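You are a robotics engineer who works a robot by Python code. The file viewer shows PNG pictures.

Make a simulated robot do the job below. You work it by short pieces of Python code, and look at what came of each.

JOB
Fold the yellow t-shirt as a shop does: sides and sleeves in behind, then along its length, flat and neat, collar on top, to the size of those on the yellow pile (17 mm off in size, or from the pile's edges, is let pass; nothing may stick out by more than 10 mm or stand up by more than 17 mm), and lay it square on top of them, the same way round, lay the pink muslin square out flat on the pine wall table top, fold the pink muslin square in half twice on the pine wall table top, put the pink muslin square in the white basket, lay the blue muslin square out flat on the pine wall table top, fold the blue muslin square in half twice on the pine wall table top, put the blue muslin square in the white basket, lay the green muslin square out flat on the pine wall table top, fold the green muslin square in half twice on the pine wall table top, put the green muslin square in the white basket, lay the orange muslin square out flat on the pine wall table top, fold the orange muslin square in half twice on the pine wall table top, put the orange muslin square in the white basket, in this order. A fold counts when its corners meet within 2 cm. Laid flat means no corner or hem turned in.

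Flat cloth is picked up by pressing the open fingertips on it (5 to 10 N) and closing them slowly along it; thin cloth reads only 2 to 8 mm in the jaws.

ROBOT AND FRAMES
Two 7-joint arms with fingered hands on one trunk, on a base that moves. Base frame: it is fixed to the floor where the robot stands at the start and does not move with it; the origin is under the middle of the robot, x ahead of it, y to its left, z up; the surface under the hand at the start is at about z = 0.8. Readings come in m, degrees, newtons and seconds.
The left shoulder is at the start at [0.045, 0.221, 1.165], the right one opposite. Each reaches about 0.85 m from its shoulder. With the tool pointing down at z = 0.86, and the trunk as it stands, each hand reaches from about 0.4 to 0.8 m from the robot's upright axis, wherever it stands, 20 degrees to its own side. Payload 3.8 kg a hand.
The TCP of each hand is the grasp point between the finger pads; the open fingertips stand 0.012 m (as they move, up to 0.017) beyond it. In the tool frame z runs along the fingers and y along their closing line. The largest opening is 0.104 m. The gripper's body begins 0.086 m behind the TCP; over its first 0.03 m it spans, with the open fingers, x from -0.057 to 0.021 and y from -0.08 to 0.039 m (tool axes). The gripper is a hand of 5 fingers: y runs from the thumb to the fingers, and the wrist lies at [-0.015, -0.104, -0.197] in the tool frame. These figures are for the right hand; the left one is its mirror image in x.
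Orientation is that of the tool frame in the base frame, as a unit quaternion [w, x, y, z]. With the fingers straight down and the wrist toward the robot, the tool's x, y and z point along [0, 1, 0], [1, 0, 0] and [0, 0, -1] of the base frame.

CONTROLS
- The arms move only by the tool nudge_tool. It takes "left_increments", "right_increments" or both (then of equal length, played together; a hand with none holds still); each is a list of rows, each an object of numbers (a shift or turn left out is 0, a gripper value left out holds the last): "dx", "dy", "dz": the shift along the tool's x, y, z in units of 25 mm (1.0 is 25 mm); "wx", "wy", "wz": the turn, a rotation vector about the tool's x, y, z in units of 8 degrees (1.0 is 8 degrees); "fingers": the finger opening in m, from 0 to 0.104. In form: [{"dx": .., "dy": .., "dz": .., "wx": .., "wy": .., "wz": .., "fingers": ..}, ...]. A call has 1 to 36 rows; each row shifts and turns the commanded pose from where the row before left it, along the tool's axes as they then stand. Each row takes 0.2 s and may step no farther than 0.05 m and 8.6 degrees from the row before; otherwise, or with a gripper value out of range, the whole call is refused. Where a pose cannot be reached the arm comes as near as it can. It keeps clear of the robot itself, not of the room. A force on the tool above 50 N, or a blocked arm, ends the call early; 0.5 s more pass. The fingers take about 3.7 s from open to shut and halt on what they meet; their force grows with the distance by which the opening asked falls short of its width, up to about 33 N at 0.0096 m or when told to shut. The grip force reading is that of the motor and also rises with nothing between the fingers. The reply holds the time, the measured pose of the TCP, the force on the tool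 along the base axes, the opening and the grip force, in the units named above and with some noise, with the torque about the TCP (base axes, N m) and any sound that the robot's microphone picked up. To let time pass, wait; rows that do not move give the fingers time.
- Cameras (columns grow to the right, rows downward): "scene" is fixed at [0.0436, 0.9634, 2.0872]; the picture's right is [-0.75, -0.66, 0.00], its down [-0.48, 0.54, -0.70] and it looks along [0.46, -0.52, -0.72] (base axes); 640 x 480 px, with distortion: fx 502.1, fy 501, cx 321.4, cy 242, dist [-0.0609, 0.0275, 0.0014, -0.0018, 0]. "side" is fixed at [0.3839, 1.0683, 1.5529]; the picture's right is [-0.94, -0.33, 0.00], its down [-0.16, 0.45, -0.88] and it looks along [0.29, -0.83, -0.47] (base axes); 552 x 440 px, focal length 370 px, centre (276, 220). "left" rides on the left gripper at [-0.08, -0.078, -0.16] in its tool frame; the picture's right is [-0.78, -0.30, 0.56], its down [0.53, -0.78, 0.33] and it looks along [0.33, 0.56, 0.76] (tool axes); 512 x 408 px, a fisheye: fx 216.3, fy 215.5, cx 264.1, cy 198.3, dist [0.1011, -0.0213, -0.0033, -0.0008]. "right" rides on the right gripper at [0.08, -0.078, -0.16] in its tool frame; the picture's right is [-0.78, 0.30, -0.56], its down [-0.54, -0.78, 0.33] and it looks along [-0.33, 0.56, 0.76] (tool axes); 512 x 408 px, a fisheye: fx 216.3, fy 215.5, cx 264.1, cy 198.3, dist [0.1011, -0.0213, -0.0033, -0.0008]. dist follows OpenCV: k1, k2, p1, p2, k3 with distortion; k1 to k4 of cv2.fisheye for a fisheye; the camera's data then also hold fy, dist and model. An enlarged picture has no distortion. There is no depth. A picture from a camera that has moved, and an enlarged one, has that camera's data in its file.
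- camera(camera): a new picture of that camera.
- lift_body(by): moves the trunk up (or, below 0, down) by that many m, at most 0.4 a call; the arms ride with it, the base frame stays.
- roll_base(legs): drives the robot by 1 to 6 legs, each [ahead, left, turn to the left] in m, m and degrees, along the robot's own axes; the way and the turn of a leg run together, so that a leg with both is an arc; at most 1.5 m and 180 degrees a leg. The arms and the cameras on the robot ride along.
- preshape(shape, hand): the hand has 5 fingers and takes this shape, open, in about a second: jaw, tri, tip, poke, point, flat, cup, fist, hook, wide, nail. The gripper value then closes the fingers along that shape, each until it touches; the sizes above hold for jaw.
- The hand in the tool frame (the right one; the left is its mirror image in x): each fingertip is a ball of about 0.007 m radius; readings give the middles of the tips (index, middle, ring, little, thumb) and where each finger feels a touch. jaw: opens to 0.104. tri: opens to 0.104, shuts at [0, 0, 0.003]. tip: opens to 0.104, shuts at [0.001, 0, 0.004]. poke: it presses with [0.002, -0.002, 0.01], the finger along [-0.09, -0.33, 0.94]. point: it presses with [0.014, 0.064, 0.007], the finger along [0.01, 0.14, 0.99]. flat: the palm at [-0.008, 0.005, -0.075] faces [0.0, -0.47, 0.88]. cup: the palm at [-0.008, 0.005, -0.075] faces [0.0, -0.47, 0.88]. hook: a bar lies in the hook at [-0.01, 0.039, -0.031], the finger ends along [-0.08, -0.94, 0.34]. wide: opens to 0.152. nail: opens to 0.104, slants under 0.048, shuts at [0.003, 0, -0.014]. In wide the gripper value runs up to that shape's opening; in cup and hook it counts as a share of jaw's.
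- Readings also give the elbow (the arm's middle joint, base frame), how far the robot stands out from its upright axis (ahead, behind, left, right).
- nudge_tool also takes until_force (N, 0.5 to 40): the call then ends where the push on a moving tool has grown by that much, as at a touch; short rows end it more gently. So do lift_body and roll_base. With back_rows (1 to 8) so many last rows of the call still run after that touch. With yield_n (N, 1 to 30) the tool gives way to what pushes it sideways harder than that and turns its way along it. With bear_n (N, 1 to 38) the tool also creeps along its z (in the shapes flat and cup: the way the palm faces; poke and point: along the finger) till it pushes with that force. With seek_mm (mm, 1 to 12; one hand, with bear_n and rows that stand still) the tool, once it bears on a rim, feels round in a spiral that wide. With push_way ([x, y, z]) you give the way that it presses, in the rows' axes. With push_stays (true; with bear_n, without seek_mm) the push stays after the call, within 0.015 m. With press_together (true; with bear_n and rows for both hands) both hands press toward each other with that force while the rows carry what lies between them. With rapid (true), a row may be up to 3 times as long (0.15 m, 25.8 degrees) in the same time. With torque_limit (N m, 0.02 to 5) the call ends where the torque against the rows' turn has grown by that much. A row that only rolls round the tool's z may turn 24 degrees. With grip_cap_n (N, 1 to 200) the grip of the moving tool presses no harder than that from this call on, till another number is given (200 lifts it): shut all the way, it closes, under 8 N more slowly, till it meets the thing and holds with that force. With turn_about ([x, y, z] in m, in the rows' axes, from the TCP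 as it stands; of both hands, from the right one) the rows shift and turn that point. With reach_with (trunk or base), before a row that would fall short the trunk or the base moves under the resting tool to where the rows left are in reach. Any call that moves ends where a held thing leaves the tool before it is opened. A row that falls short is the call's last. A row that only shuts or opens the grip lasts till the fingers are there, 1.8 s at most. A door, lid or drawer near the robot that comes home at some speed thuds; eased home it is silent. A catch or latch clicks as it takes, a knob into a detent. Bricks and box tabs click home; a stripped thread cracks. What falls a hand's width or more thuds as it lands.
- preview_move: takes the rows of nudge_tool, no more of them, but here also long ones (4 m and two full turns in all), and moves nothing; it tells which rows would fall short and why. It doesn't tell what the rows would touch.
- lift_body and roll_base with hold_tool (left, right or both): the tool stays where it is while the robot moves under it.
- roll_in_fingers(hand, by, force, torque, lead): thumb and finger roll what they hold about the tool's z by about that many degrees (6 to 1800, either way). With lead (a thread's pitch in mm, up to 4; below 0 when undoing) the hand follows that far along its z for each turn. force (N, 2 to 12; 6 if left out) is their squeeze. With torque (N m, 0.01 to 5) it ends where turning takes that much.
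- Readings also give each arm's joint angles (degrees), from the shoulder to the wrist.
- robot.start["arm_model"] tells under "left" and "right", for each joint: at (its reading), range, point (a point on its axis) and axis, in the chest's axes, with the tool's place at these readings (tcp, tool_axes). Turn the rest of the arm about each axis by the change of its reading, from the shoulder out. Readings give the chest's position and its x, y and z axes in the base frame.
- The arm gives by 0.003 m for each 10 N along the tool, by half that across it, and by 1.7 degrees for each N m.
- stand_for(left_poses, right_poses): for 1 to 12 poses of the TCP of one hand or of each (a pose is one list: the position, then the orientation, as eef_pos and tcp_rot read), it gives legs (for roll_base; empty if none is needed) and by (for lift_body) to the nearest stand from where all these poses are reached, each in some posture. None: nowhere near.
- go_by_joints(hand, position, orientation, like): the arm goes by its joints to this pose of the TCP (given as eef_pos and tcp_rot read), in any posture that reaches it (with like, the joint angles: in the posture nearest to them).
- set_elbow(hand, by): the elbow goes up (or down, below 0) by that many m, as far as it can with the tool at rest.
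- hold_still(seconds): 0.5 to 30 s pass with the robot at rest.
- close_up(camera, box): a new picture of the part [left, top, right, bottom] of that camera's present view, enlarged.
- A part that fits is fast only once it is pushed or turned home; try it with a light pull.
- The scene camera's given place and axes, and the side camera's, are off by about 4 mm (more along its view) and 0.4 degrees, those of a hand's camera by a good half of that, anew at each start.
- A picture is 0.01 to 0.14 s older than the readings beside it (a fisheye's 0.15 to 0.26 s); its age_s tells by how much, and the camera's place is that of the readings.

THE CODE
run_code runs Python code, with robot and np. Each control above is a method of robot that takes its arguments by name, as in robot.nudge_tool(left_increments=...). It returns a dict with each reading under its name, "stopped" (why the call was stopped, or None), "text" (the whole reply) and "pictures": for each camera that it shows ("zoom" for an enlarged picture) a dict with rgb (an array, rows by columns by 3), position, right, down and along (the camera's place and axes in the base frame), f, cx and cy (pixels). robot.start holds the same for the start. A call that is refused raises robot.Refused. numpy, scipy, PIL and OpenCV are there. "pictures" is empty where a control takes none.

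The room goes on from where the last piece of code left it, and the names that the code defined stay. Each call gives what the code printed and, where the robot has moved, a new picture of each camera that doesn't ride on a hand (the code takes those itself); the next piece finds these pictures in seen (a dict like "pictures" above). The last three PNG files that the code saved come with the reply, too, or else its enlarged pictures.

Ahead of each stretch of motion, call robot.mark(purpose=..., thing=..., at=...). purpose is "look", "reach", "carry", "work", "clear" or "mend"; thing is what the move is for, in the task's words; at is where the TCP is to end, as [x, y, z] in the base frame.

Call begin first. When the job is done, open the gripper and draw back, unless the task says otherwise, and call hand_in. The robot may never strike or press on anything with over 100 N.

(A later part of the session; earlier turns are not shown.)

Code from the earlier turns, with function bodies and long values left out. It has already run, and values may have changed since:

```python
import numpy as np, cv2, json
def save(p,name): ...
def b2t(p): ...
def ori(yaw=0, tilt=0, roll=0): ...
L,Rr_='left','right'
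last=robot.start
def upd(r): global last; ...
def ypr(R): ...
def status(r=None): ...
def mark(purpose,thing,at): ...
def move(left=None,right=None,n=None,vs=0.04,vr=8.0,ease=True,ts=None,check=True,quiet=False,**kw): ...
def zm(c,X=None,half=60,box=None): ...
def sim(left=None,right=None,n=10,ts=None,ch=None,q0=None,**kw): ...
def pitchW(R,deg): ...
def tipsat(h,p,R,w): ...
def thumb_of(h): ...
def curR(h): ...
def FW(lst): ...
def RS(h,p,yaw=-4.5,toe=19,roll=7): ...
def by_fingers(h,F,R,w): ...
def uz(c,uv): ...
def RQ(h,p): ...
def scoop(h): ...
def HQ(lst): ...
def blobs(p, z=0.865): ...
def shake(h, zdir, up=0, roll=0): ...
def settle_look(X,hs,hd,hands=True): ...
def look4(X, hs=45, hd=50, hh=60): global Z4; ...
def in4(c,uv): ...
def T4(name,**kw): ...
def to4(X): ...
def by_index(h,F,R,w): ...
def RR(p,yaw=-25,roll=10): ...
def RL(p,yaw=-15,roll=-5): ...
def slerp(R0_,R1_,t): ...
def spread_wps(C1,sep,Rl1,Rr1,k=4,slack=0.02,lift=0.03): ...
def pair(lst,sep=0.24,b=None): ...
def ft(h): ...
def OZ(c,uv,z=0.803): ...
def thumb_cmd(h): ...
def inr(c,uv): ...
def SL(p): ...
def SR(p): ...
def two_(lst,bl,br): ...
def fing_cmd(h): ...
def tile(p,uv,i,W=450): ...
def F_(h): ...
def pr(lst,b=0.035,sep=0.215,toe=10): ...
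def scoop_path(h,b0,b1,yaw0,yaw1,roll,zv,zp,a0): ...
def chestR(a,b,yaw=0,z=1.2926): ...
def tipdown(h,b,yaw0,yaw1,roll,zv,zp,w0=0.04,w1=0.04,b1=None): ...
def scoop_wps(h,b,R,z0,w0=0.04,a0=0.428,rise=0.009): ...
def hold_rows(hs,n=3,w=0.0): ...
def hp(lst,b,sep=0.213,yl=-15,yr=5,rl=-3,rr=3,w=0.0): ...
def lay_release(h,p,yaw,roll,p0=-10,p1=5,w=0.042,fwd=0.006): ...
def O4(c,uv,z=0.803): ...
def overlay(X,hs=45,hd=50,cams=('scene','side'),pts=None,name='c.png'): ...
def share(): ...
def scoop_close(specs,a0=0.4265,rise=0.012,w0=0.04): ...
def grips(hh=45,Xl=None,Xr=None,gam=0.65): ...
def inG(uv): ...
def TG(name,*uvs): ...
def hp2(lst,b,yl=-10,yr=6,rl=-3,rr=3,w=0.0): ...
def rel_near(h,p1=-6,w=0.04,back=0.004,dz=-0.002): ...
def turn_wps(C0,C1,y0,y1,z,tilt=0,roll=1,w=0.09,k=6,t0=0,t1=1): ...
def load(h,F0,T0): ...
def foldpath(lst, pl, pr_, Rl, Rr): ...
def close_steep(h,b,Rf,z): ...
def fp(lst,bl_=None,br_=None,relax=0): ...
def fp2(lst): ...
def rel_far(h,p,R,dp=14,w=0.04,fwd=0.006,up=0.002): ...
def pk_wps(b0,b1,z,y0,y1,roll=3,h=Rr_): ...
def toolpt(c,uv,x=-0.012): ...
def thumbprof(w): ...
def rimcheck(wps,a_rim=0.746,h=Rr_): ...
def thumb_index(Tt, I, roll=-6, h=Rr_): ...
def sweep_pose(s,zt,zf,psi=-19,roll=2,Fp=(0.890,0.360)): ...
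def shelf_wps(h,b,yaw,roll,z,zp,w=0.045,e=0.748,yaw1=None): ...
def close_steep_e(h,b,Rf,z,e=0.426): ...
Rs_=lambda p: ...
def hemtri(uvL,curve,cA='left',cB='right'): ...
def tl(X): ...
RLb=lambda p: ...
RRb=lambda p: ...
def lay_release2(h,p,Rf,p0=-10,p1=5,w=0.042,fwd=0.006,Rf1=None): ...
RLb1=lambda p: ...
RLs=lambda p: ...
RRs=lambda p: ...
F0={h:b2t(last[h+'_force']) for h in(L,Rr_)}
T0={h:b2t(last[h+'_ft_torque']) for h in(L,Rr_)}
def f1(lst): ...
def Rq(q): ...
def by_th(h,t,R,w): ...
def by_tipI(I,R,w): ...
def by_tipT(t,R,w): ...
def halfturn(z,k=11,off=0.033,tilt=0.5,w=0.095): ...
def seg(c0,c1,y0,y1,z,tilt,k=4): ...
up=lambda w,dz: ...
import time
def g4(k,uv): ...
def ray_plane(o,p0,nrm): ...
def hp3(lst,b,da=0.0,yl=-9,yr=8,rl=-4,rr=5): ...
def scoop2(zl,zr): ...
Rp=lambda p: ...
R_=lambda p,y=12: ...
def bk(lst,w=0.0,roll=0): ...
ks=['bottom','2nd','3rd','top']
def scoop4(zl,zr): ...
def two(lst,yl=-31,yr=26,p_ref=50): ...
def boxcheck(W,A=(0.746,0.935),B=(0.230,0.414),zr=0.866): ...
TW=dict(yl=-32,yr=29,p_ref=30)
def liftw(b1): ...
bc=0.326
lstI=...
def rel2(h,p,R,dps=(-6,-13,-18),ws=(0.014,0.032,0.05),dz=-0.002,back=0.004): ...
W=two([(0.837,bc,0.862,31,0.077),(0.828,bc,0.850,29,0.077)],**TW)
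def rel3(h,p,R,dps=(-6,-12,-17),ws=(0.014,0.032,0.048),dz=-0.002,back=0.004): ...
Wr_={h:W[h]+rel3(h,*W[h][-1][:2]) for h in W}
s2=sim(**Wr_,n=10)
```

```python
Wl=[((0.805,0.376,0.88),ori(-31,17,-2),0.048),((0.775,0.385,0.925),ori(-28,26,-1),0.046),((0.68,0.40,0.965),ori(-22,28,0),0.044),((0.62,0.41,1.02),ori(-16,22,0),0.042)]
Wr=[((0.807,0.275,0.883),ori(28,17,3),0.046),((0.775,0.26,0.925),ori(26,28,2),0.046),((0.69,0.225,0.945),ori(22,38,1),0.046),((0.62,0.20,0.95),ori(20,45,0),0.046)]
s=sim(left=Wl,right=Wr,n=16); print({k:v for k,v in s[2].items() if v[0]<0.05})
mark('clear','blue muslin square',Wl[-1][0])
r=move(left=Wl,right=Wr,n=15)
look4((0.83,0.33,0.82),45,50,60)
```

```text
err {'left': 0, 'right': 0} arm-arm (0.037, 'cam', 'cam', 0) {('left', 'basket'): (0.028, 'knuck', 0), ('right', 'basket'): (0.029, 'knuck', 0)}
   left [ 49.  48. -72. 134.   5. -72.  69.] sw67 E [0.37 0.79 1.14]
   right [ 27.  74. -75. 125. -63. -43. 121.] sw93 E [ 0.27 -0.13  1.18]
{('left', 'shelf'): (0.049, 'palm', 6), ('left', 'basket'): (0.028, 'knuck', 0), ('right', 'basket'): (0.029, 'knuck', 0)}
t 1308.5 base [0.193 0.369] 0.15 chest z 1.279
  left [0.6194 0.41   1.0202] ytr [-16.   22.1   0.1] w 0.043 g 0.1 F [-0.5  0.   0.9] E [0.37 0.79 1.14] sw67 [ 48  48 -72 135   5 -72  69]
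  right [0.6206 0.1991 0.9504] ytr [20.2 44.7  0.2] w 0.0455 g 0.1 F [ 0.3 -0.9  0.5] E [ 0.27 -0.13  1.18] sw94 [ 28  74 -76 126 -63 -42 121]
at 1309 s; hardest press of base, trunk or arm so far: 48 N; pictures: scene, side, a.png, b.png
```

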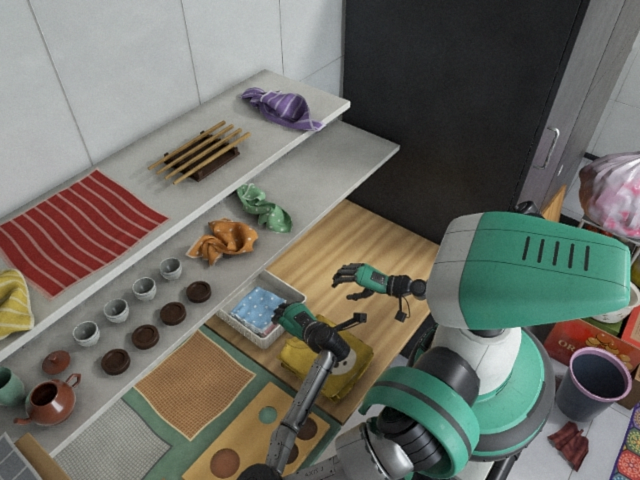

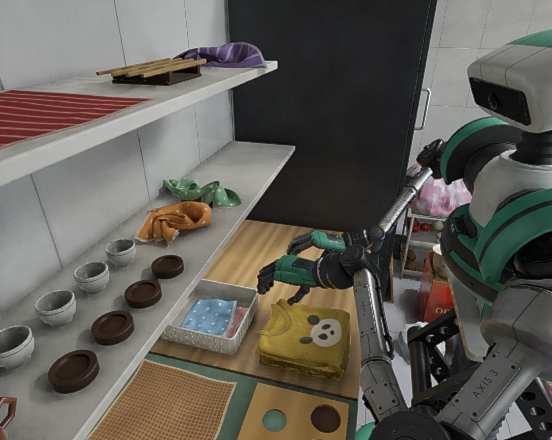

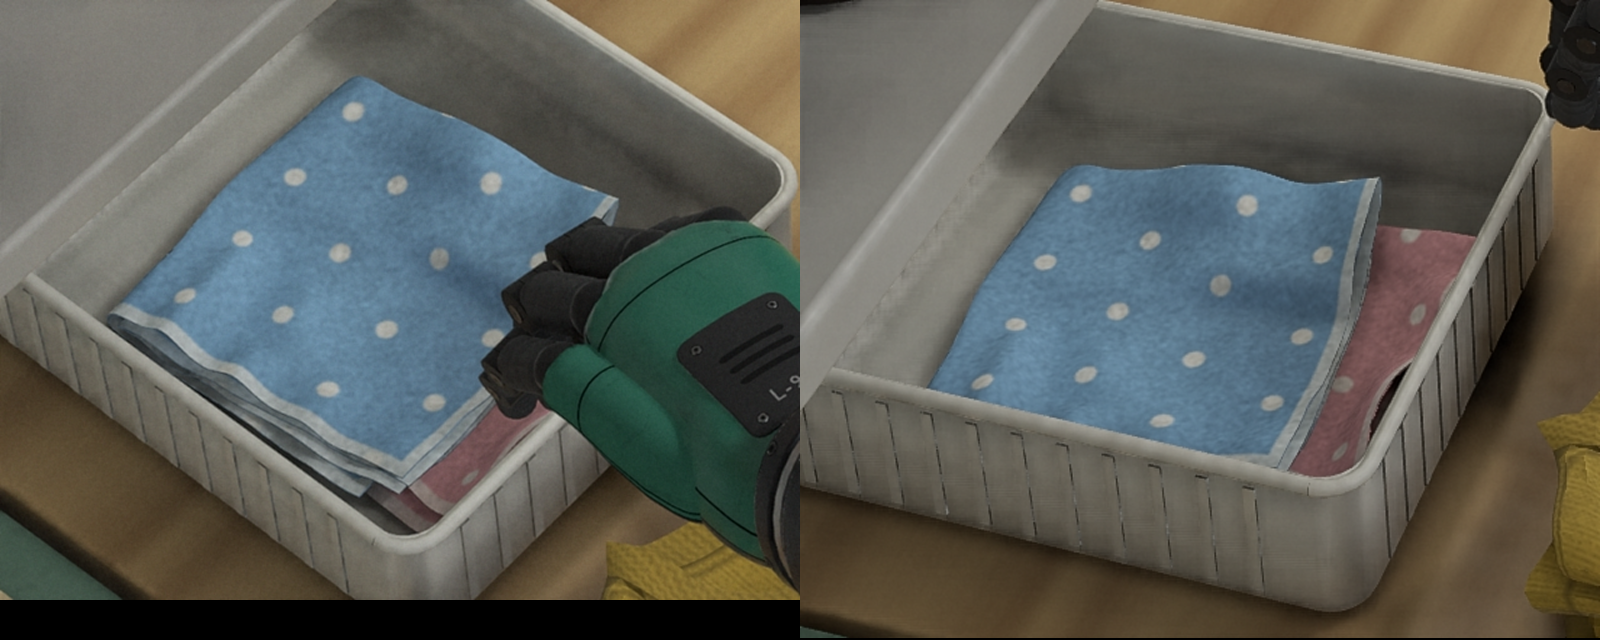

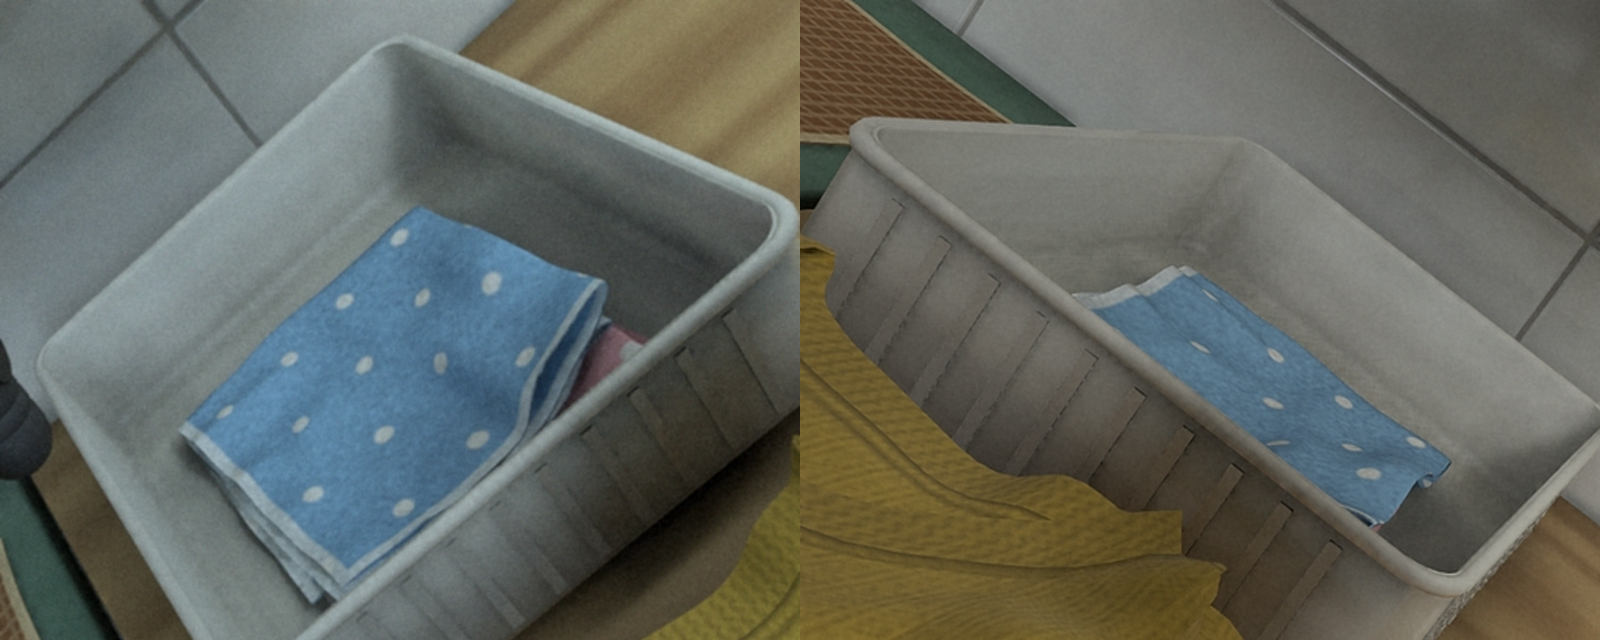

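```python
P={}
P['bottom']=T4('bottom',scene=(361,497),left=(312,606)); P['2nd']=O4('scene',(399,494),0.811); P['3rd']=O4('scene',(408,487),0.813); P['top']=T4('top',scene=(403,474),left=(345,587))
T4('dot',scene=(433,403),side=(1272,402),left=(403,508)); T4('dot',scene=(491,183),side=(1247,205),left=(492,283)); T4('nearR',scene=(617,198),side=(1380,177),left=(603,280))
for i in range(4):
    for j in range(i+1,4): print(ks[i],ks[j],np.linalg.norm(P[ks[i]]-P[ks[j]]).round(4))
p=zm('scene',(0.79,0.39,0.815),16); save(cv2.resize((255*(p['rgb']/255.)**0.7).astype(np.uint8),(800,600),interpolation=cv2.INTER_CUBIC),'c.png')
look4((0.86,0.25,1.155),45,50,60)
```

```text
bottom [0.7939 0.3939 0.8047] [array([0.8, 4.3]), array([-0.7, -3.3])]
scene (399, 494) [0.7828 0.3866 0.811 ]
scene (408, 487) [0.7812 0.3835 0.813 ]
top [0.7859 0.3808 0.8099] [array([0.9, 4.9]), array([-0.8, -4. ])]
dot [0.7991 0.3492 0.8071] [array([3.7, 1.1]), array([0.1, 4.1]), array([-2.6, -4.2])]
dot [0.8402 0.2711 0.8188] [array([3.5, 0.7]), array([-0.2,  4.1]), array([-2.3, -3.9])]
nearR [0.7944 0.2543 0.8287] [array([4. , 1.2]), array([-0.5,  3.6]), array([-2.7, -4. ])]
bottom 2nd 0.0147
bottom 3rd 0.0184
bottom top 0.0162
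2nd 3rd 0.004
2nd top 0.0066
3rd top 0.0062
at 1309 s; hardest press of base, trunk or arm so far: 48 N; pictures: c.png, a.png, b.png
```

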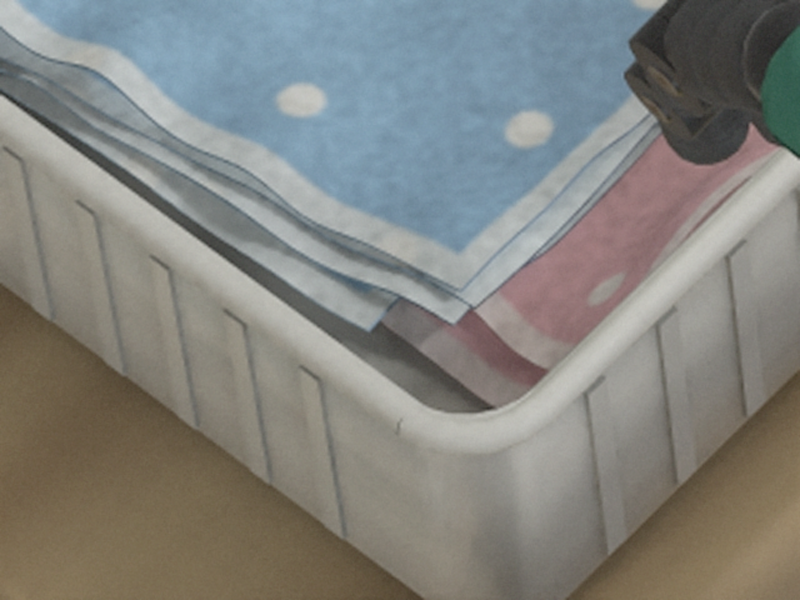

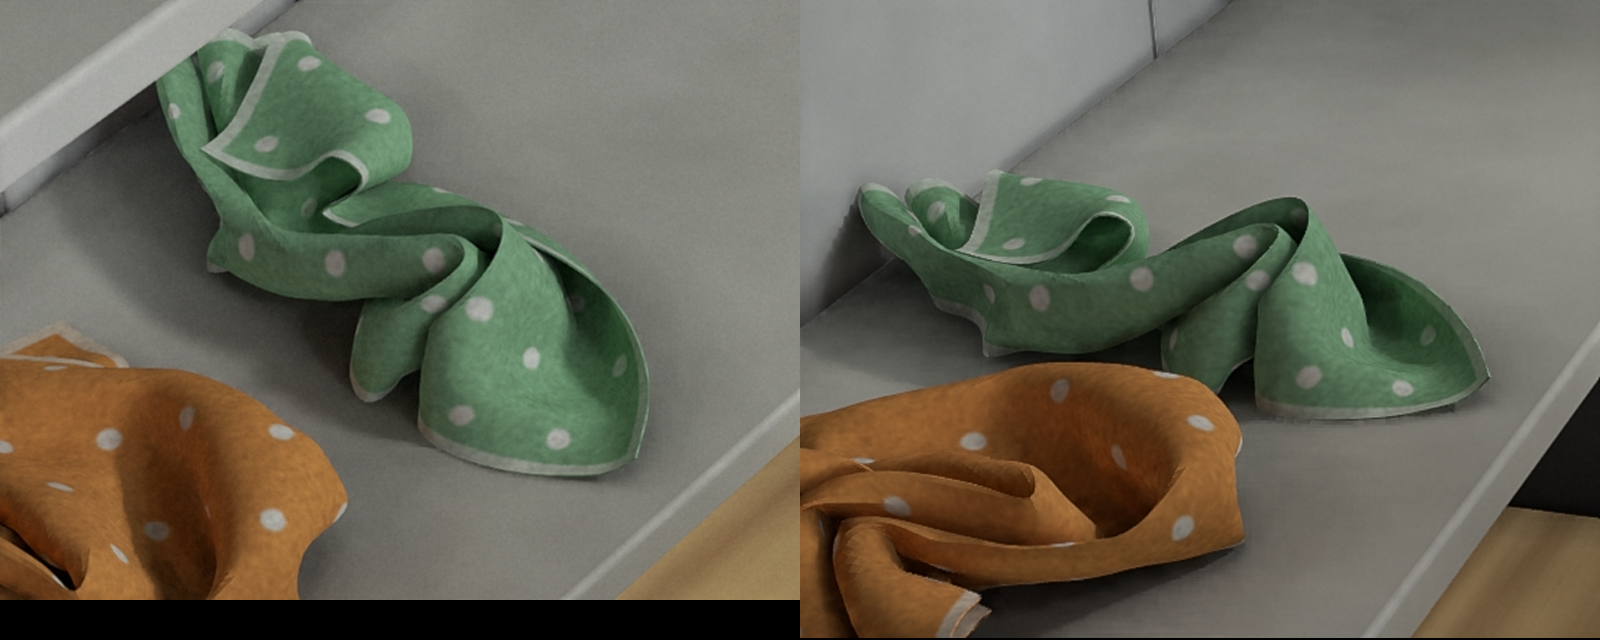

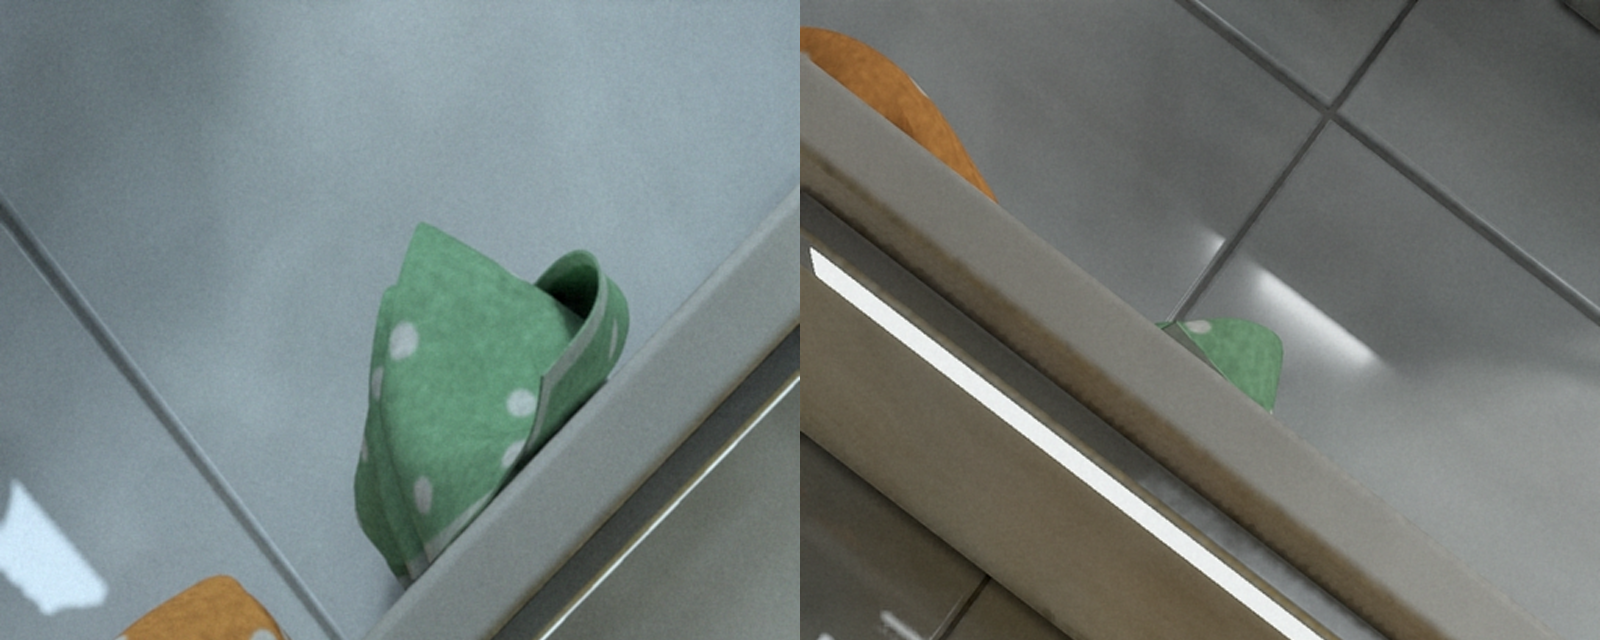

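```python
for nm,kw in (('corner',dict(scene=(640,457),side=(1490,378),left=(543,375))),('dot1',dict(scene=(558,438),side=(1402,387))),('dot2',dict(scene=(461,415),side=(1309,377),left=(423,494))),('dot3',dict(scene=(531,358),side=(1346,337),left=(521,403))),('dot4',dict(scene=(620,365),side=(1427,335))),('dot5',dict(scene=(479,308),side=(1304,273),left=(403,341))),('hemL',dict(scene=(420,428),side=(1257,410))),('ridge',dict(scene=(500,218),side=(1303,199),left=(422,222))),('corner2',dict(scene=(203,150),side=(960,251))),('corner3',dict(scene=(208,270),side=(985,355)))):
    T4(nm,**kw)
p=zm('scene',(0.80,0.24,1.15),22); p2=zm('side',(0.80,0.24,1.15),24)
save(np.hstack([cv2.resize(p['rgb'],(800,600),interpolation=cv2.INTER_CUBIC),cv2.resize(p2['rgb'],(753,600),interpolation=cv2.INTER_CUBIC)]),'c.png')
```

```text
corner [0.7637 0.2485 1.1468] [array([ 2. , -1.3]), array([-0.1,  1.2]), array([-1.3,  1.1])]
dot1 [0.7899 0.2572 1.1451] [array([0.5, 0.4]), array([-0. , -0.1])]
dot2 [0.8165 0.2692 1.1498] [array([ 4.1, -2.2]), array([-1.2,  2. ]), array([-1.9,  1.3])]
dot3 [0.8178 0.2353 1.1479] [array([ 3.9, -2.6]), array([-0.7,  2.5]), array([-2.2,  1.2])]
dot4 [0.7947 0.222  1.1468] [array([0.4, 0.3]), array([ 0.1, -0. ])]
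dot5 [0.8243 0.2496 1.1758] [array([ 3.9, -2.6]), array([-0.8,  2.3]), array([-2.1,  1.5])]
hemL [0.8307 0.2761 1.1404] [array([-0.9, -0.8]), array([1.3, 0.7])]
ridge [0.8338 0.2265 1.1906] [array([ 5.6, -1.9]), array([-2.2,  2.3]), array([-2.6,  1.2])]
corner2 [0.9481 0.2438 1.1685] [array([1.4, 1.1]), array([-0.9, -0.6])]
corner3 [0.9308 0.2647 1.1422] [array([-0.2, -0.1]), array([0.6, 0.3])]
at 1309 s; hardest press of base, trunk or arm so far: 48 N; pictures: c.png
```

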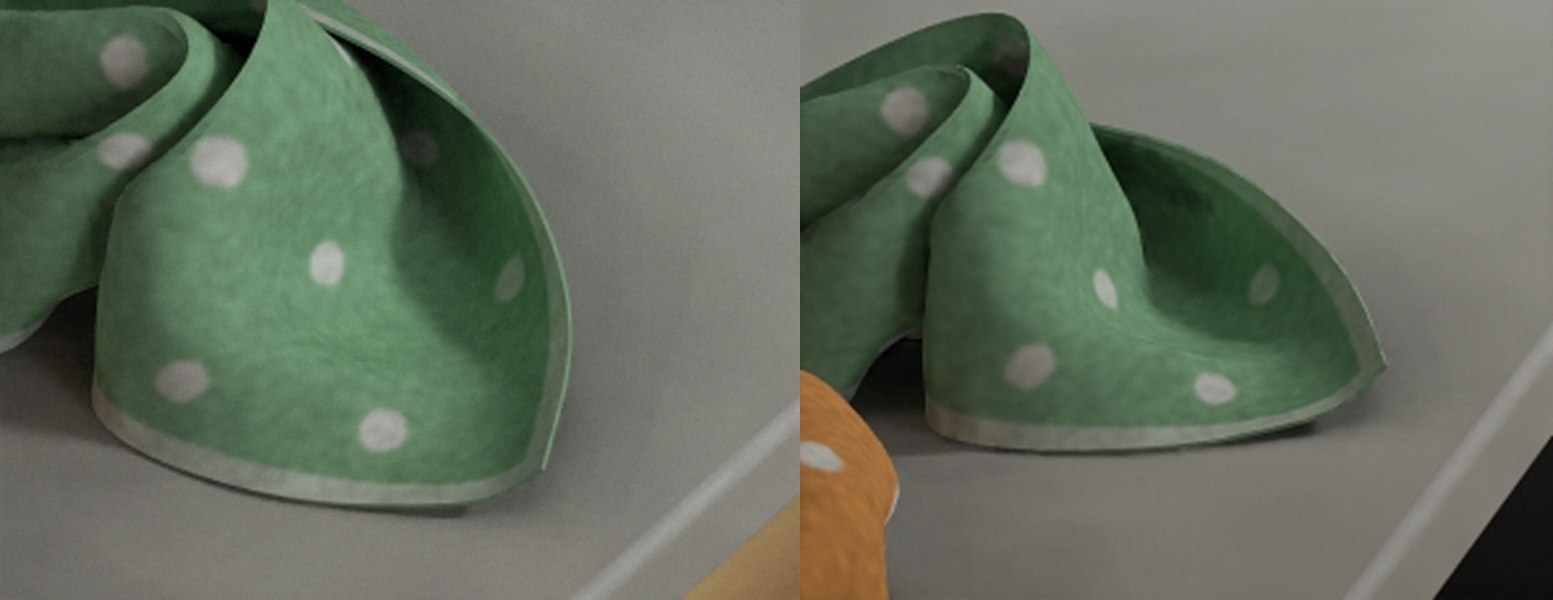

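```python
Rg=lambda p: ori(-18,p,0)
bg=0.241
Wl=[((0.625,0.385,1.10),ori(-17,28,0),0.05),((0.66,0.32,1.19),ori(-18,38,0),0.06),by_fingers(L,(0.765,bg+0.01,1.225),Rg(43),0.07),by_fingers(L,(0.789,bg,1.195),Rg(43),0.07),by_fingers(L,(0.790,bg,1.156),Rg(43),0.07)]
for w in Wl: print(tipsat(L,*w)[[0,4]].tolist())
Wr=[((0.60,0.11,0.96),ori(28,52,0),0.048),((0.575,0.06,0.98),ori(32,58,0),0.048)]
s1=sim(left=Wl,right=Wr,n=20); print({k:v for k,v in s1[2].items() if v[0]<0.06})
zg=1.1414
Wl2=[by_fingers(L,(0.790,bg,zg),Rg(43),0.07),by_fingers(L,(0.768,bg,zg),Rg(52),0.047),by_fingers(L,(0.754,bg,zg),Rg(58),0.03)]
s2=sim(left=Wl2+close_steep_e(L,bg,Rg,zg,e=0.747),n=16,q0=s1[3]); print({k:v for k,v in s2[2].items() if v[0]<0.06})
s3=sim(left=[((0.73,bg,1.20),Rg(48),0),((0.722,bg,1.275),Rg(45),0)],n=8,q0=s2[3]); print({k:v for k,v in s3[2].items() if v[0]<0.06})
```

```text
[[0.652, 0.37, 1.111], [0.598, 0.393, 1.083]]
[[0.688, 0.305, 1.21], [0.633, 0.329, 1.165]]
[[0.763, 0.245, 1.225], [0.705, 0.271, 1.168]]
[[0.787, 0.235, 1.195], [0.729, 0.261, 1.138]]
[[0.788, 0.235, 1.156], [0.73, 0.261, 1.099]]
err {'left': 0, 'right': 0.0088} arm-arm (0.17, 'cam', 'cam', 0) {('left', 'shelf'): (0.018, 'knuck', 19)}
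   left [ 63.  16. -73. 101.  -8. -64.  71.] sw63 E [0.47 0.64 1.15]
   right [-63. 126. -16. 112. -87. -90. 171.] sw173 E [ 0.38 -0.09  1.32]
{('left', 'shelf'): (0.018, 'knuck', 19)}
err {'left': 0.0002} arm-arm (0.184, 'cam', 'palm', 10) {('left', 'shelf'): (0.003, 'knuck', 1)}
   left [ 61.  16. -74. 105. -18. -65.  74.] sw61 E [0.46 0.64 1.14]
{('left', 'shelf'): (0.003, 'knuck', 1)}
err {'left': 0} arm-arm (0.217, 'cam', 'palm', 0) {}
   left [ 73.  10. -63. 107.   4. -78.  60.] sw62 E [0.49 0.62 1.2 ]
{('left', 'shelf'): (0.055, 'knuck', 0)}
at 1309 s; hardest press of base, trunk or arm so far: 48 N; pictures: none, as the robot has not moved
```

```python
mark('reach','green muslin square',Wl[-1][0])
r=upd(robot.set_elbow(hand='right',by=-0.16)); status()
Wr=[((0.635,0.13,0.955),ori(22,46,0),0.048),((0.65,0.07,0.96),ori(24,47,0),0.048)]
s1=sim(left=Wl,right=Wr,n=20); print({k:v for k,v in s1[2].items() if v[0]<0.08})
```

```text
t 1310.9 base [0.193 0.369] 0.15 chest z 1.279
  left [0.6199 0.41   1.02  ] ytr [-16.   22.1   0.1] w 0.043 g 0.0 F [-0.3  0.1  0.7] E [0.37 0.79 1.14] sw67 [ 48  48 -72 134   5 -72  69]
  right [0.6209 0.1994 0.9505] ytr [19.8 45.1  0.1] w 0.0455 g 0.0 F [ 0.3 -0.7  0.2] E [ 0.13 -0.03  1.06] sw45 [-26  37 -10 125 -28  -9  56]
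err {'left': 0, 'right': 0.0001} arm-arm (0.166, 'cam', 'cam', 0) {('left', 'shelf'): (0.018, 'knuck', 19)}
   left [ 63.  16. -73. 101.  -8. -64.  71.] sw63 E [0.47 0.64 1.15]
   right [-29.  50.   7. 111. -20.  13.  64.] sw69 E [ 0.14 -0.08  1.1 ]
{('left', 'shelf'): (0.018, 'knuck', 19)}
at 1311 s; hardest press of base, trunk or arm so far: 48 N; pictures: scene, side
```

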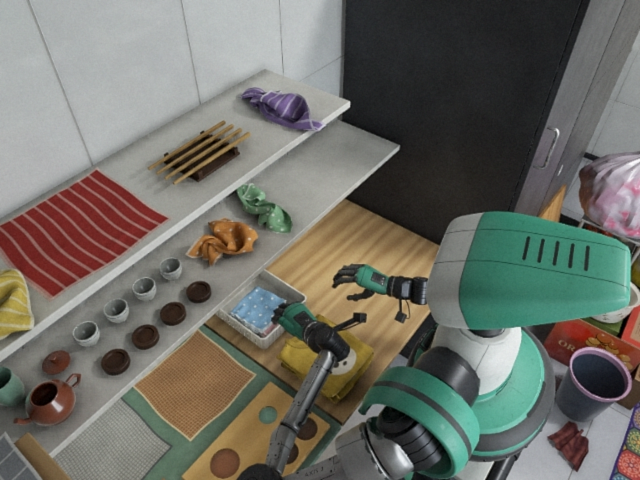

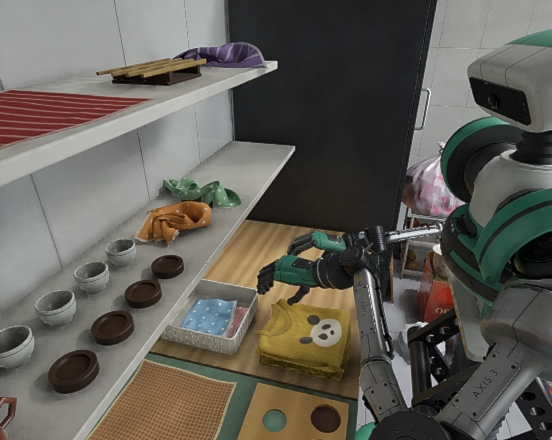

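```python
Wl=[((0.625,0.385,1.10),ori(-17,28,0),0.052),((0.66,0.32,1.19),ori(-18,37,0),0.066),by_fingers(L,(0.765,bg+0.01,1.225),Rg(41),0.076),by_fingers(L,(0.788,bg,1.195),Rg(41),0.076),by_fingers(L,(0.789,bg,1.158),Rg(41),0.076)]
print(tipsat(L,*Wl[-1]))
r=move(left=Wl,right=Wr,n=20)
F0[L]=b2t(last['left_force']); T0[L]=b2t(last['left_ft_torque'])
look4((0.79,0.245,1.15),30,34,60)
```

```text
[[0.787 0.235 1.158]
 [0.792 0.251 1.158]
 [0.796 0.268 1.162]
 [0.79  0.286 1.172]
 [0.722 0.263 1.1  ]]
t 1315.3 base [0.193 0.369] 0.15 chest z 1.278
  left [0.7547 0.252  1.1316] ytr [-17.9  40.9  -0.1] w 0.0756 g 0.0 F [-0.9 -0.   1. ] E [0.47 0.64 1.15] sw63 [ 64  16 -72 102  -5 -65  69]
  right [0.6505 0.0696 0.9604] ytr [24.  46.6 -0.2] w 0.0465 g 0.0 F [ 0.1 -0.8  0.6] E [ 0.15 -0.08  1.11] sw70 [-29  51   7 112 -18  12  63]
at 1315 s; hardest press of base, trunk or arm so far: 48 N; pictures: scene, side, a.png, b.png
```

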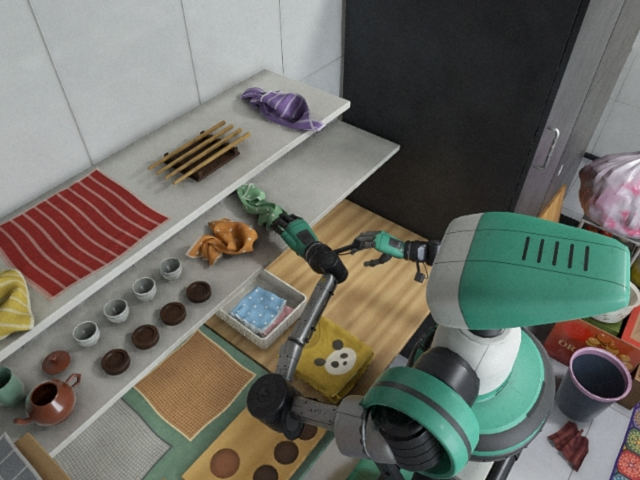

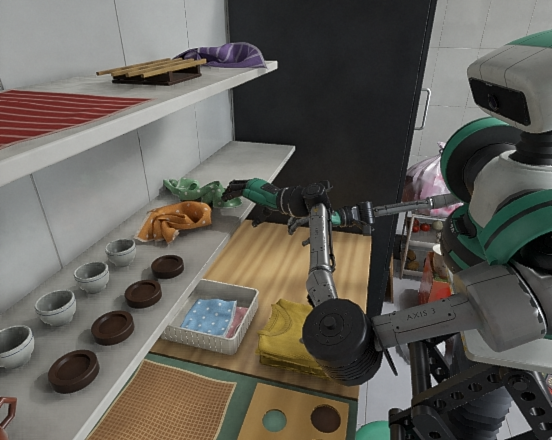

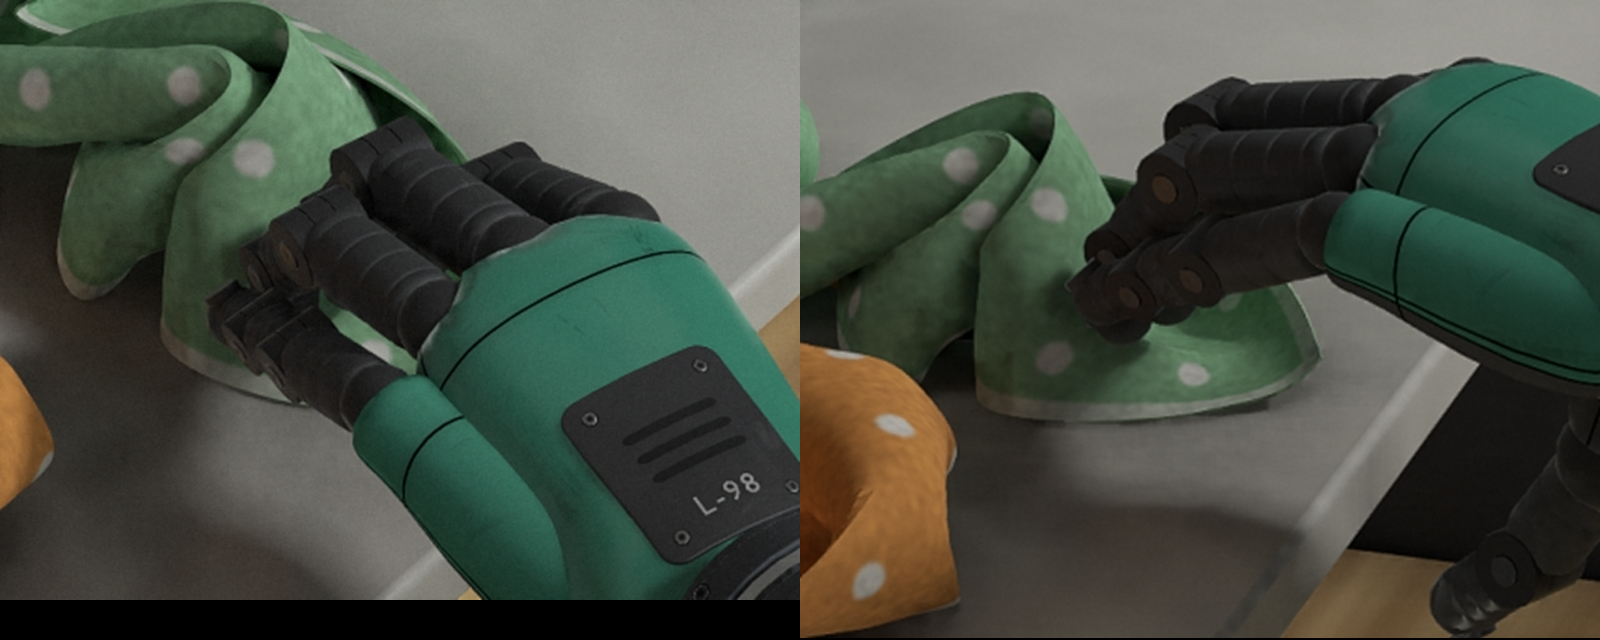

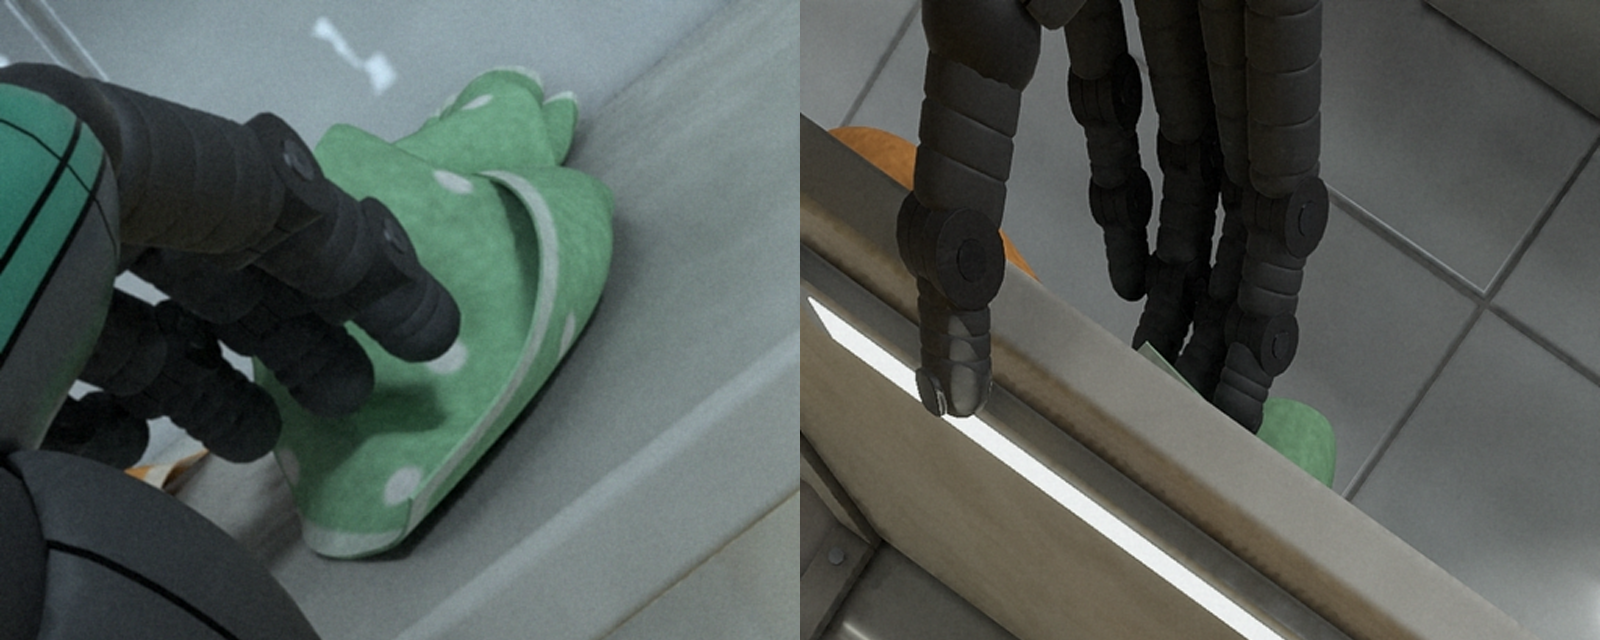

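```python
import inspect
status()
look4(np.array([0.785,0.245,1.145]),hs=50,hd=55,hh=70)
print(TW)
```

```text
t 1315.3 base [0.193 0.369] 0.15 chest z 1.278
  left [0.7547 0.252  1.1316] ytr [-17.9  40.9  -0.1] w 0.0756 g 0.0 F [-0.9 -0.   1. ] E [0.47 0.64 1.15] sw63 [ 64  16 -72 102  -5 -65  69]
  right [0.6505 0.0696 0.9604] ytr [24.  46.6 -0.2] w 0.0465 g 0.0 F [ 0.1 -0.8  0.6] E [ 0.15 -0.08  1.11] sw70 [-29  51   7 112 -18  12  63]
{'yl': -32, 'yr': 29, 'p_ref': 30}
at 1315 s; hardest press of base, trunk or arm so far: 48 N; pictures: a.png, b.png
```

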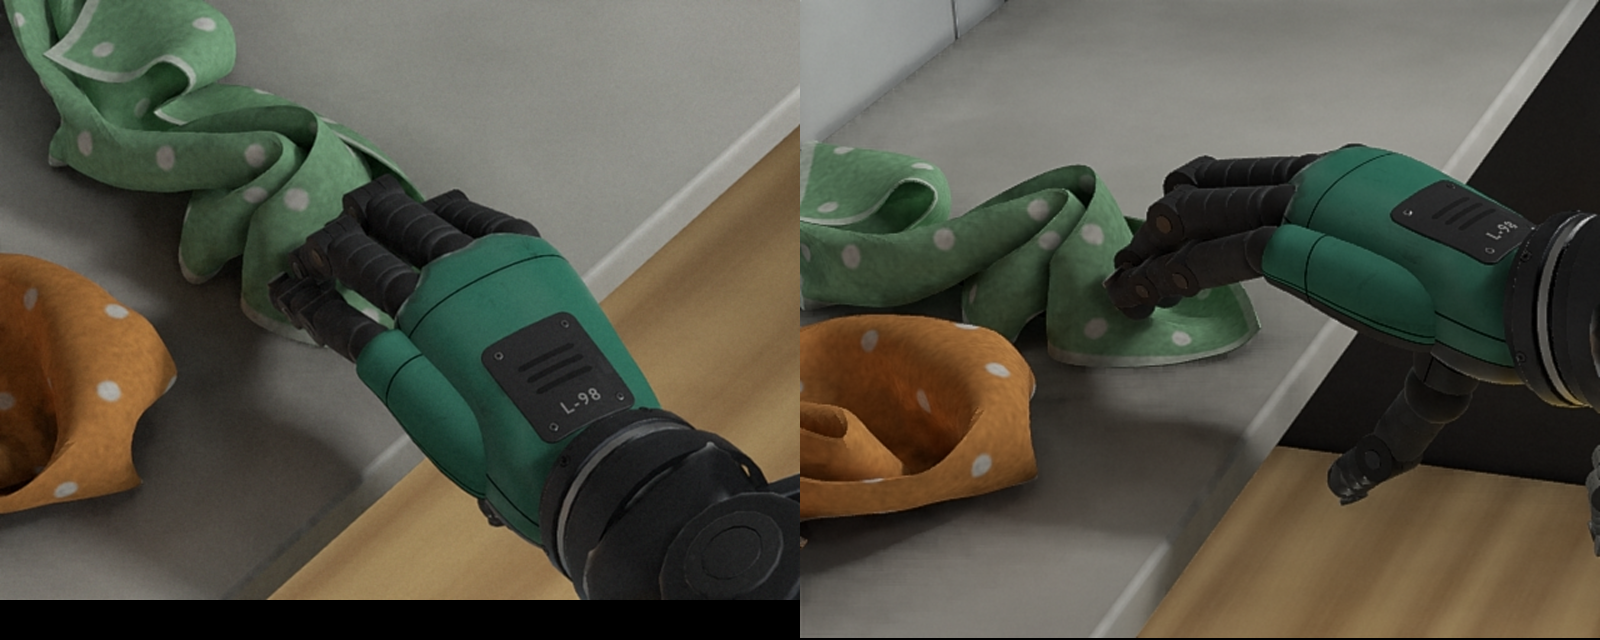

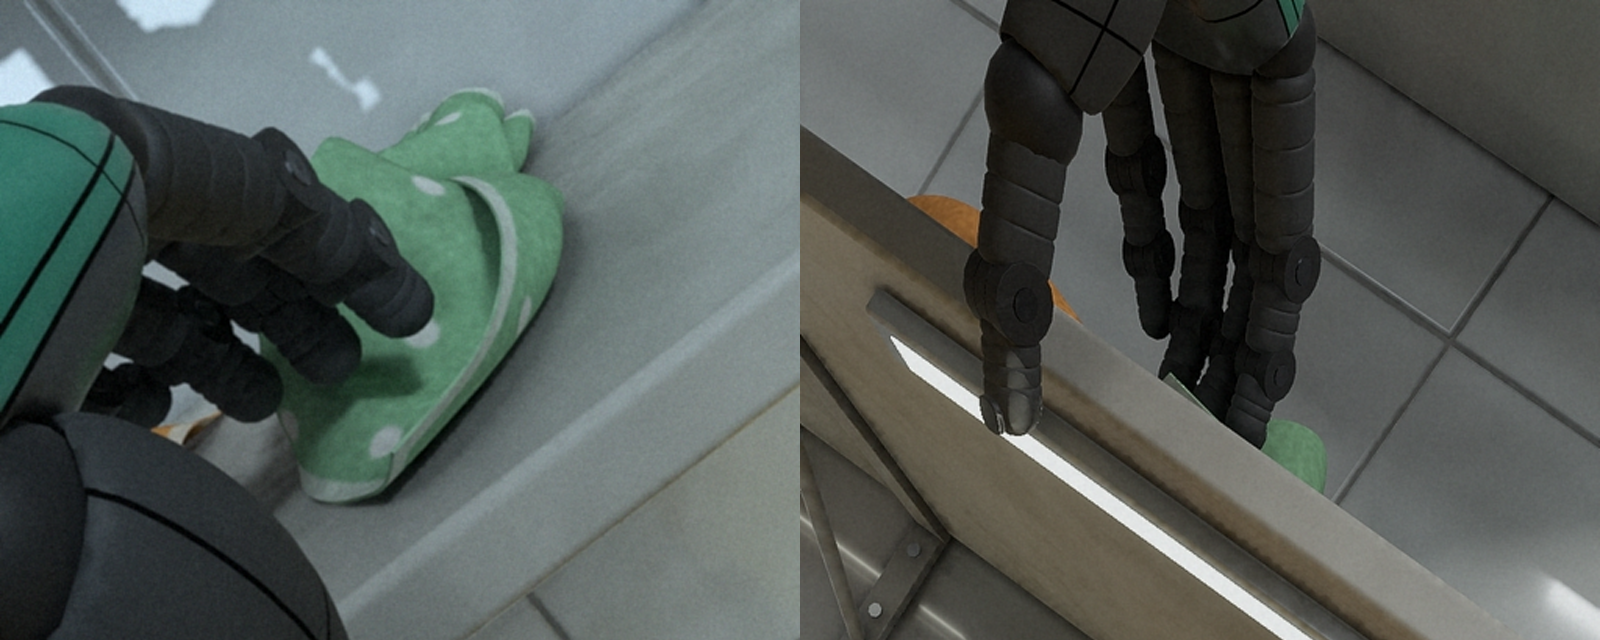

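```python
mark('reach','green muslin square',(0.755,0.252,1.115))
r=move(left=[by_fingers(L,(0.789,bg,1.1414),Rg(41),0.076)],n=4)
load(L,F0[L],T0[L])
print(last['text'][-900:])
look4(np.array([0.785,0.245,1.145]),hs=50,hd=55,hh=70)
```

```text
t 1316.5 base [0.193 0.369] 0.15 chest z 1.278
  left [0.7534 0.2526 1.1168] ytr [-17.9  41.1  -0.2] w 0.0763 g 0.0 F [-0.7  0.4  3.3] E [0.47 0.64 1.14] sw62 [ 62  16 -73 101  -7 -64  70]
  right [0.6503 0.0696 0.9603] ytr [24.  46.6 -0.2] w 0.0465 g 0.1 F [ 0.2 -0.7  0.5] E [ 0.15 -0.08  1.1 ] sw70 [-29  51   7 112 -18  12  63]
left Fz 2.3 load at tool x,y [-0.     0.027]
4, -64.2, 70.2]
left_elbow: [0.4171, 0.6751, 1.141]
right_eef_pos: [0.6431, 0.1187, 0.9603]
right_tcp_rot: [0.204, 0.47, 0.789, 0.339]
right_force: [0.3, -0.7, 0.5]
right_ft_torque: [-0.03, 0.07, 0.1]
right_width: 0.0465
right_gripper_force: 0.1
right_shape: jaw
right_fingertips: [[0.0055, 0.031, 0.0035], [-0.0111, 0.0302, 0.0038], [-0.0273, 0.0311, 0.0004], [-0.0429, 0.033, -0.0117], [0.0, -0.0311, 0.0035]]
right_joint angles: [-29.0, 50.7, 6.7, 111.7, -18.0, 11.9, 63.3]
right_elbow: [0.1521, -0.07, 1.1049]
left joints allow a turn about the tool's z of: [70.0, -80.0]
trunk travel left (down, up): [-0.35, 0.107]
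robot x, y, heading: [0.1641, 0.3829, 4.5]
stands out: [0.61, 0.33, 0.36, 0.52]
chest position: [0.1442, 0.3798, 1.2781]
chest axes: [[0.9964, 0.0787, -0.0316], [-0.0788, 0.9969, -0.0001], [0.0315, 0.0026, 0.9995]]
hardest press of base, trunk or arm so far: 48 N
stops so far: 2
at 1316 s; hardest press of base, trunk or arm so far: 48 N; pictures: scene, side, a.png, b.png
```

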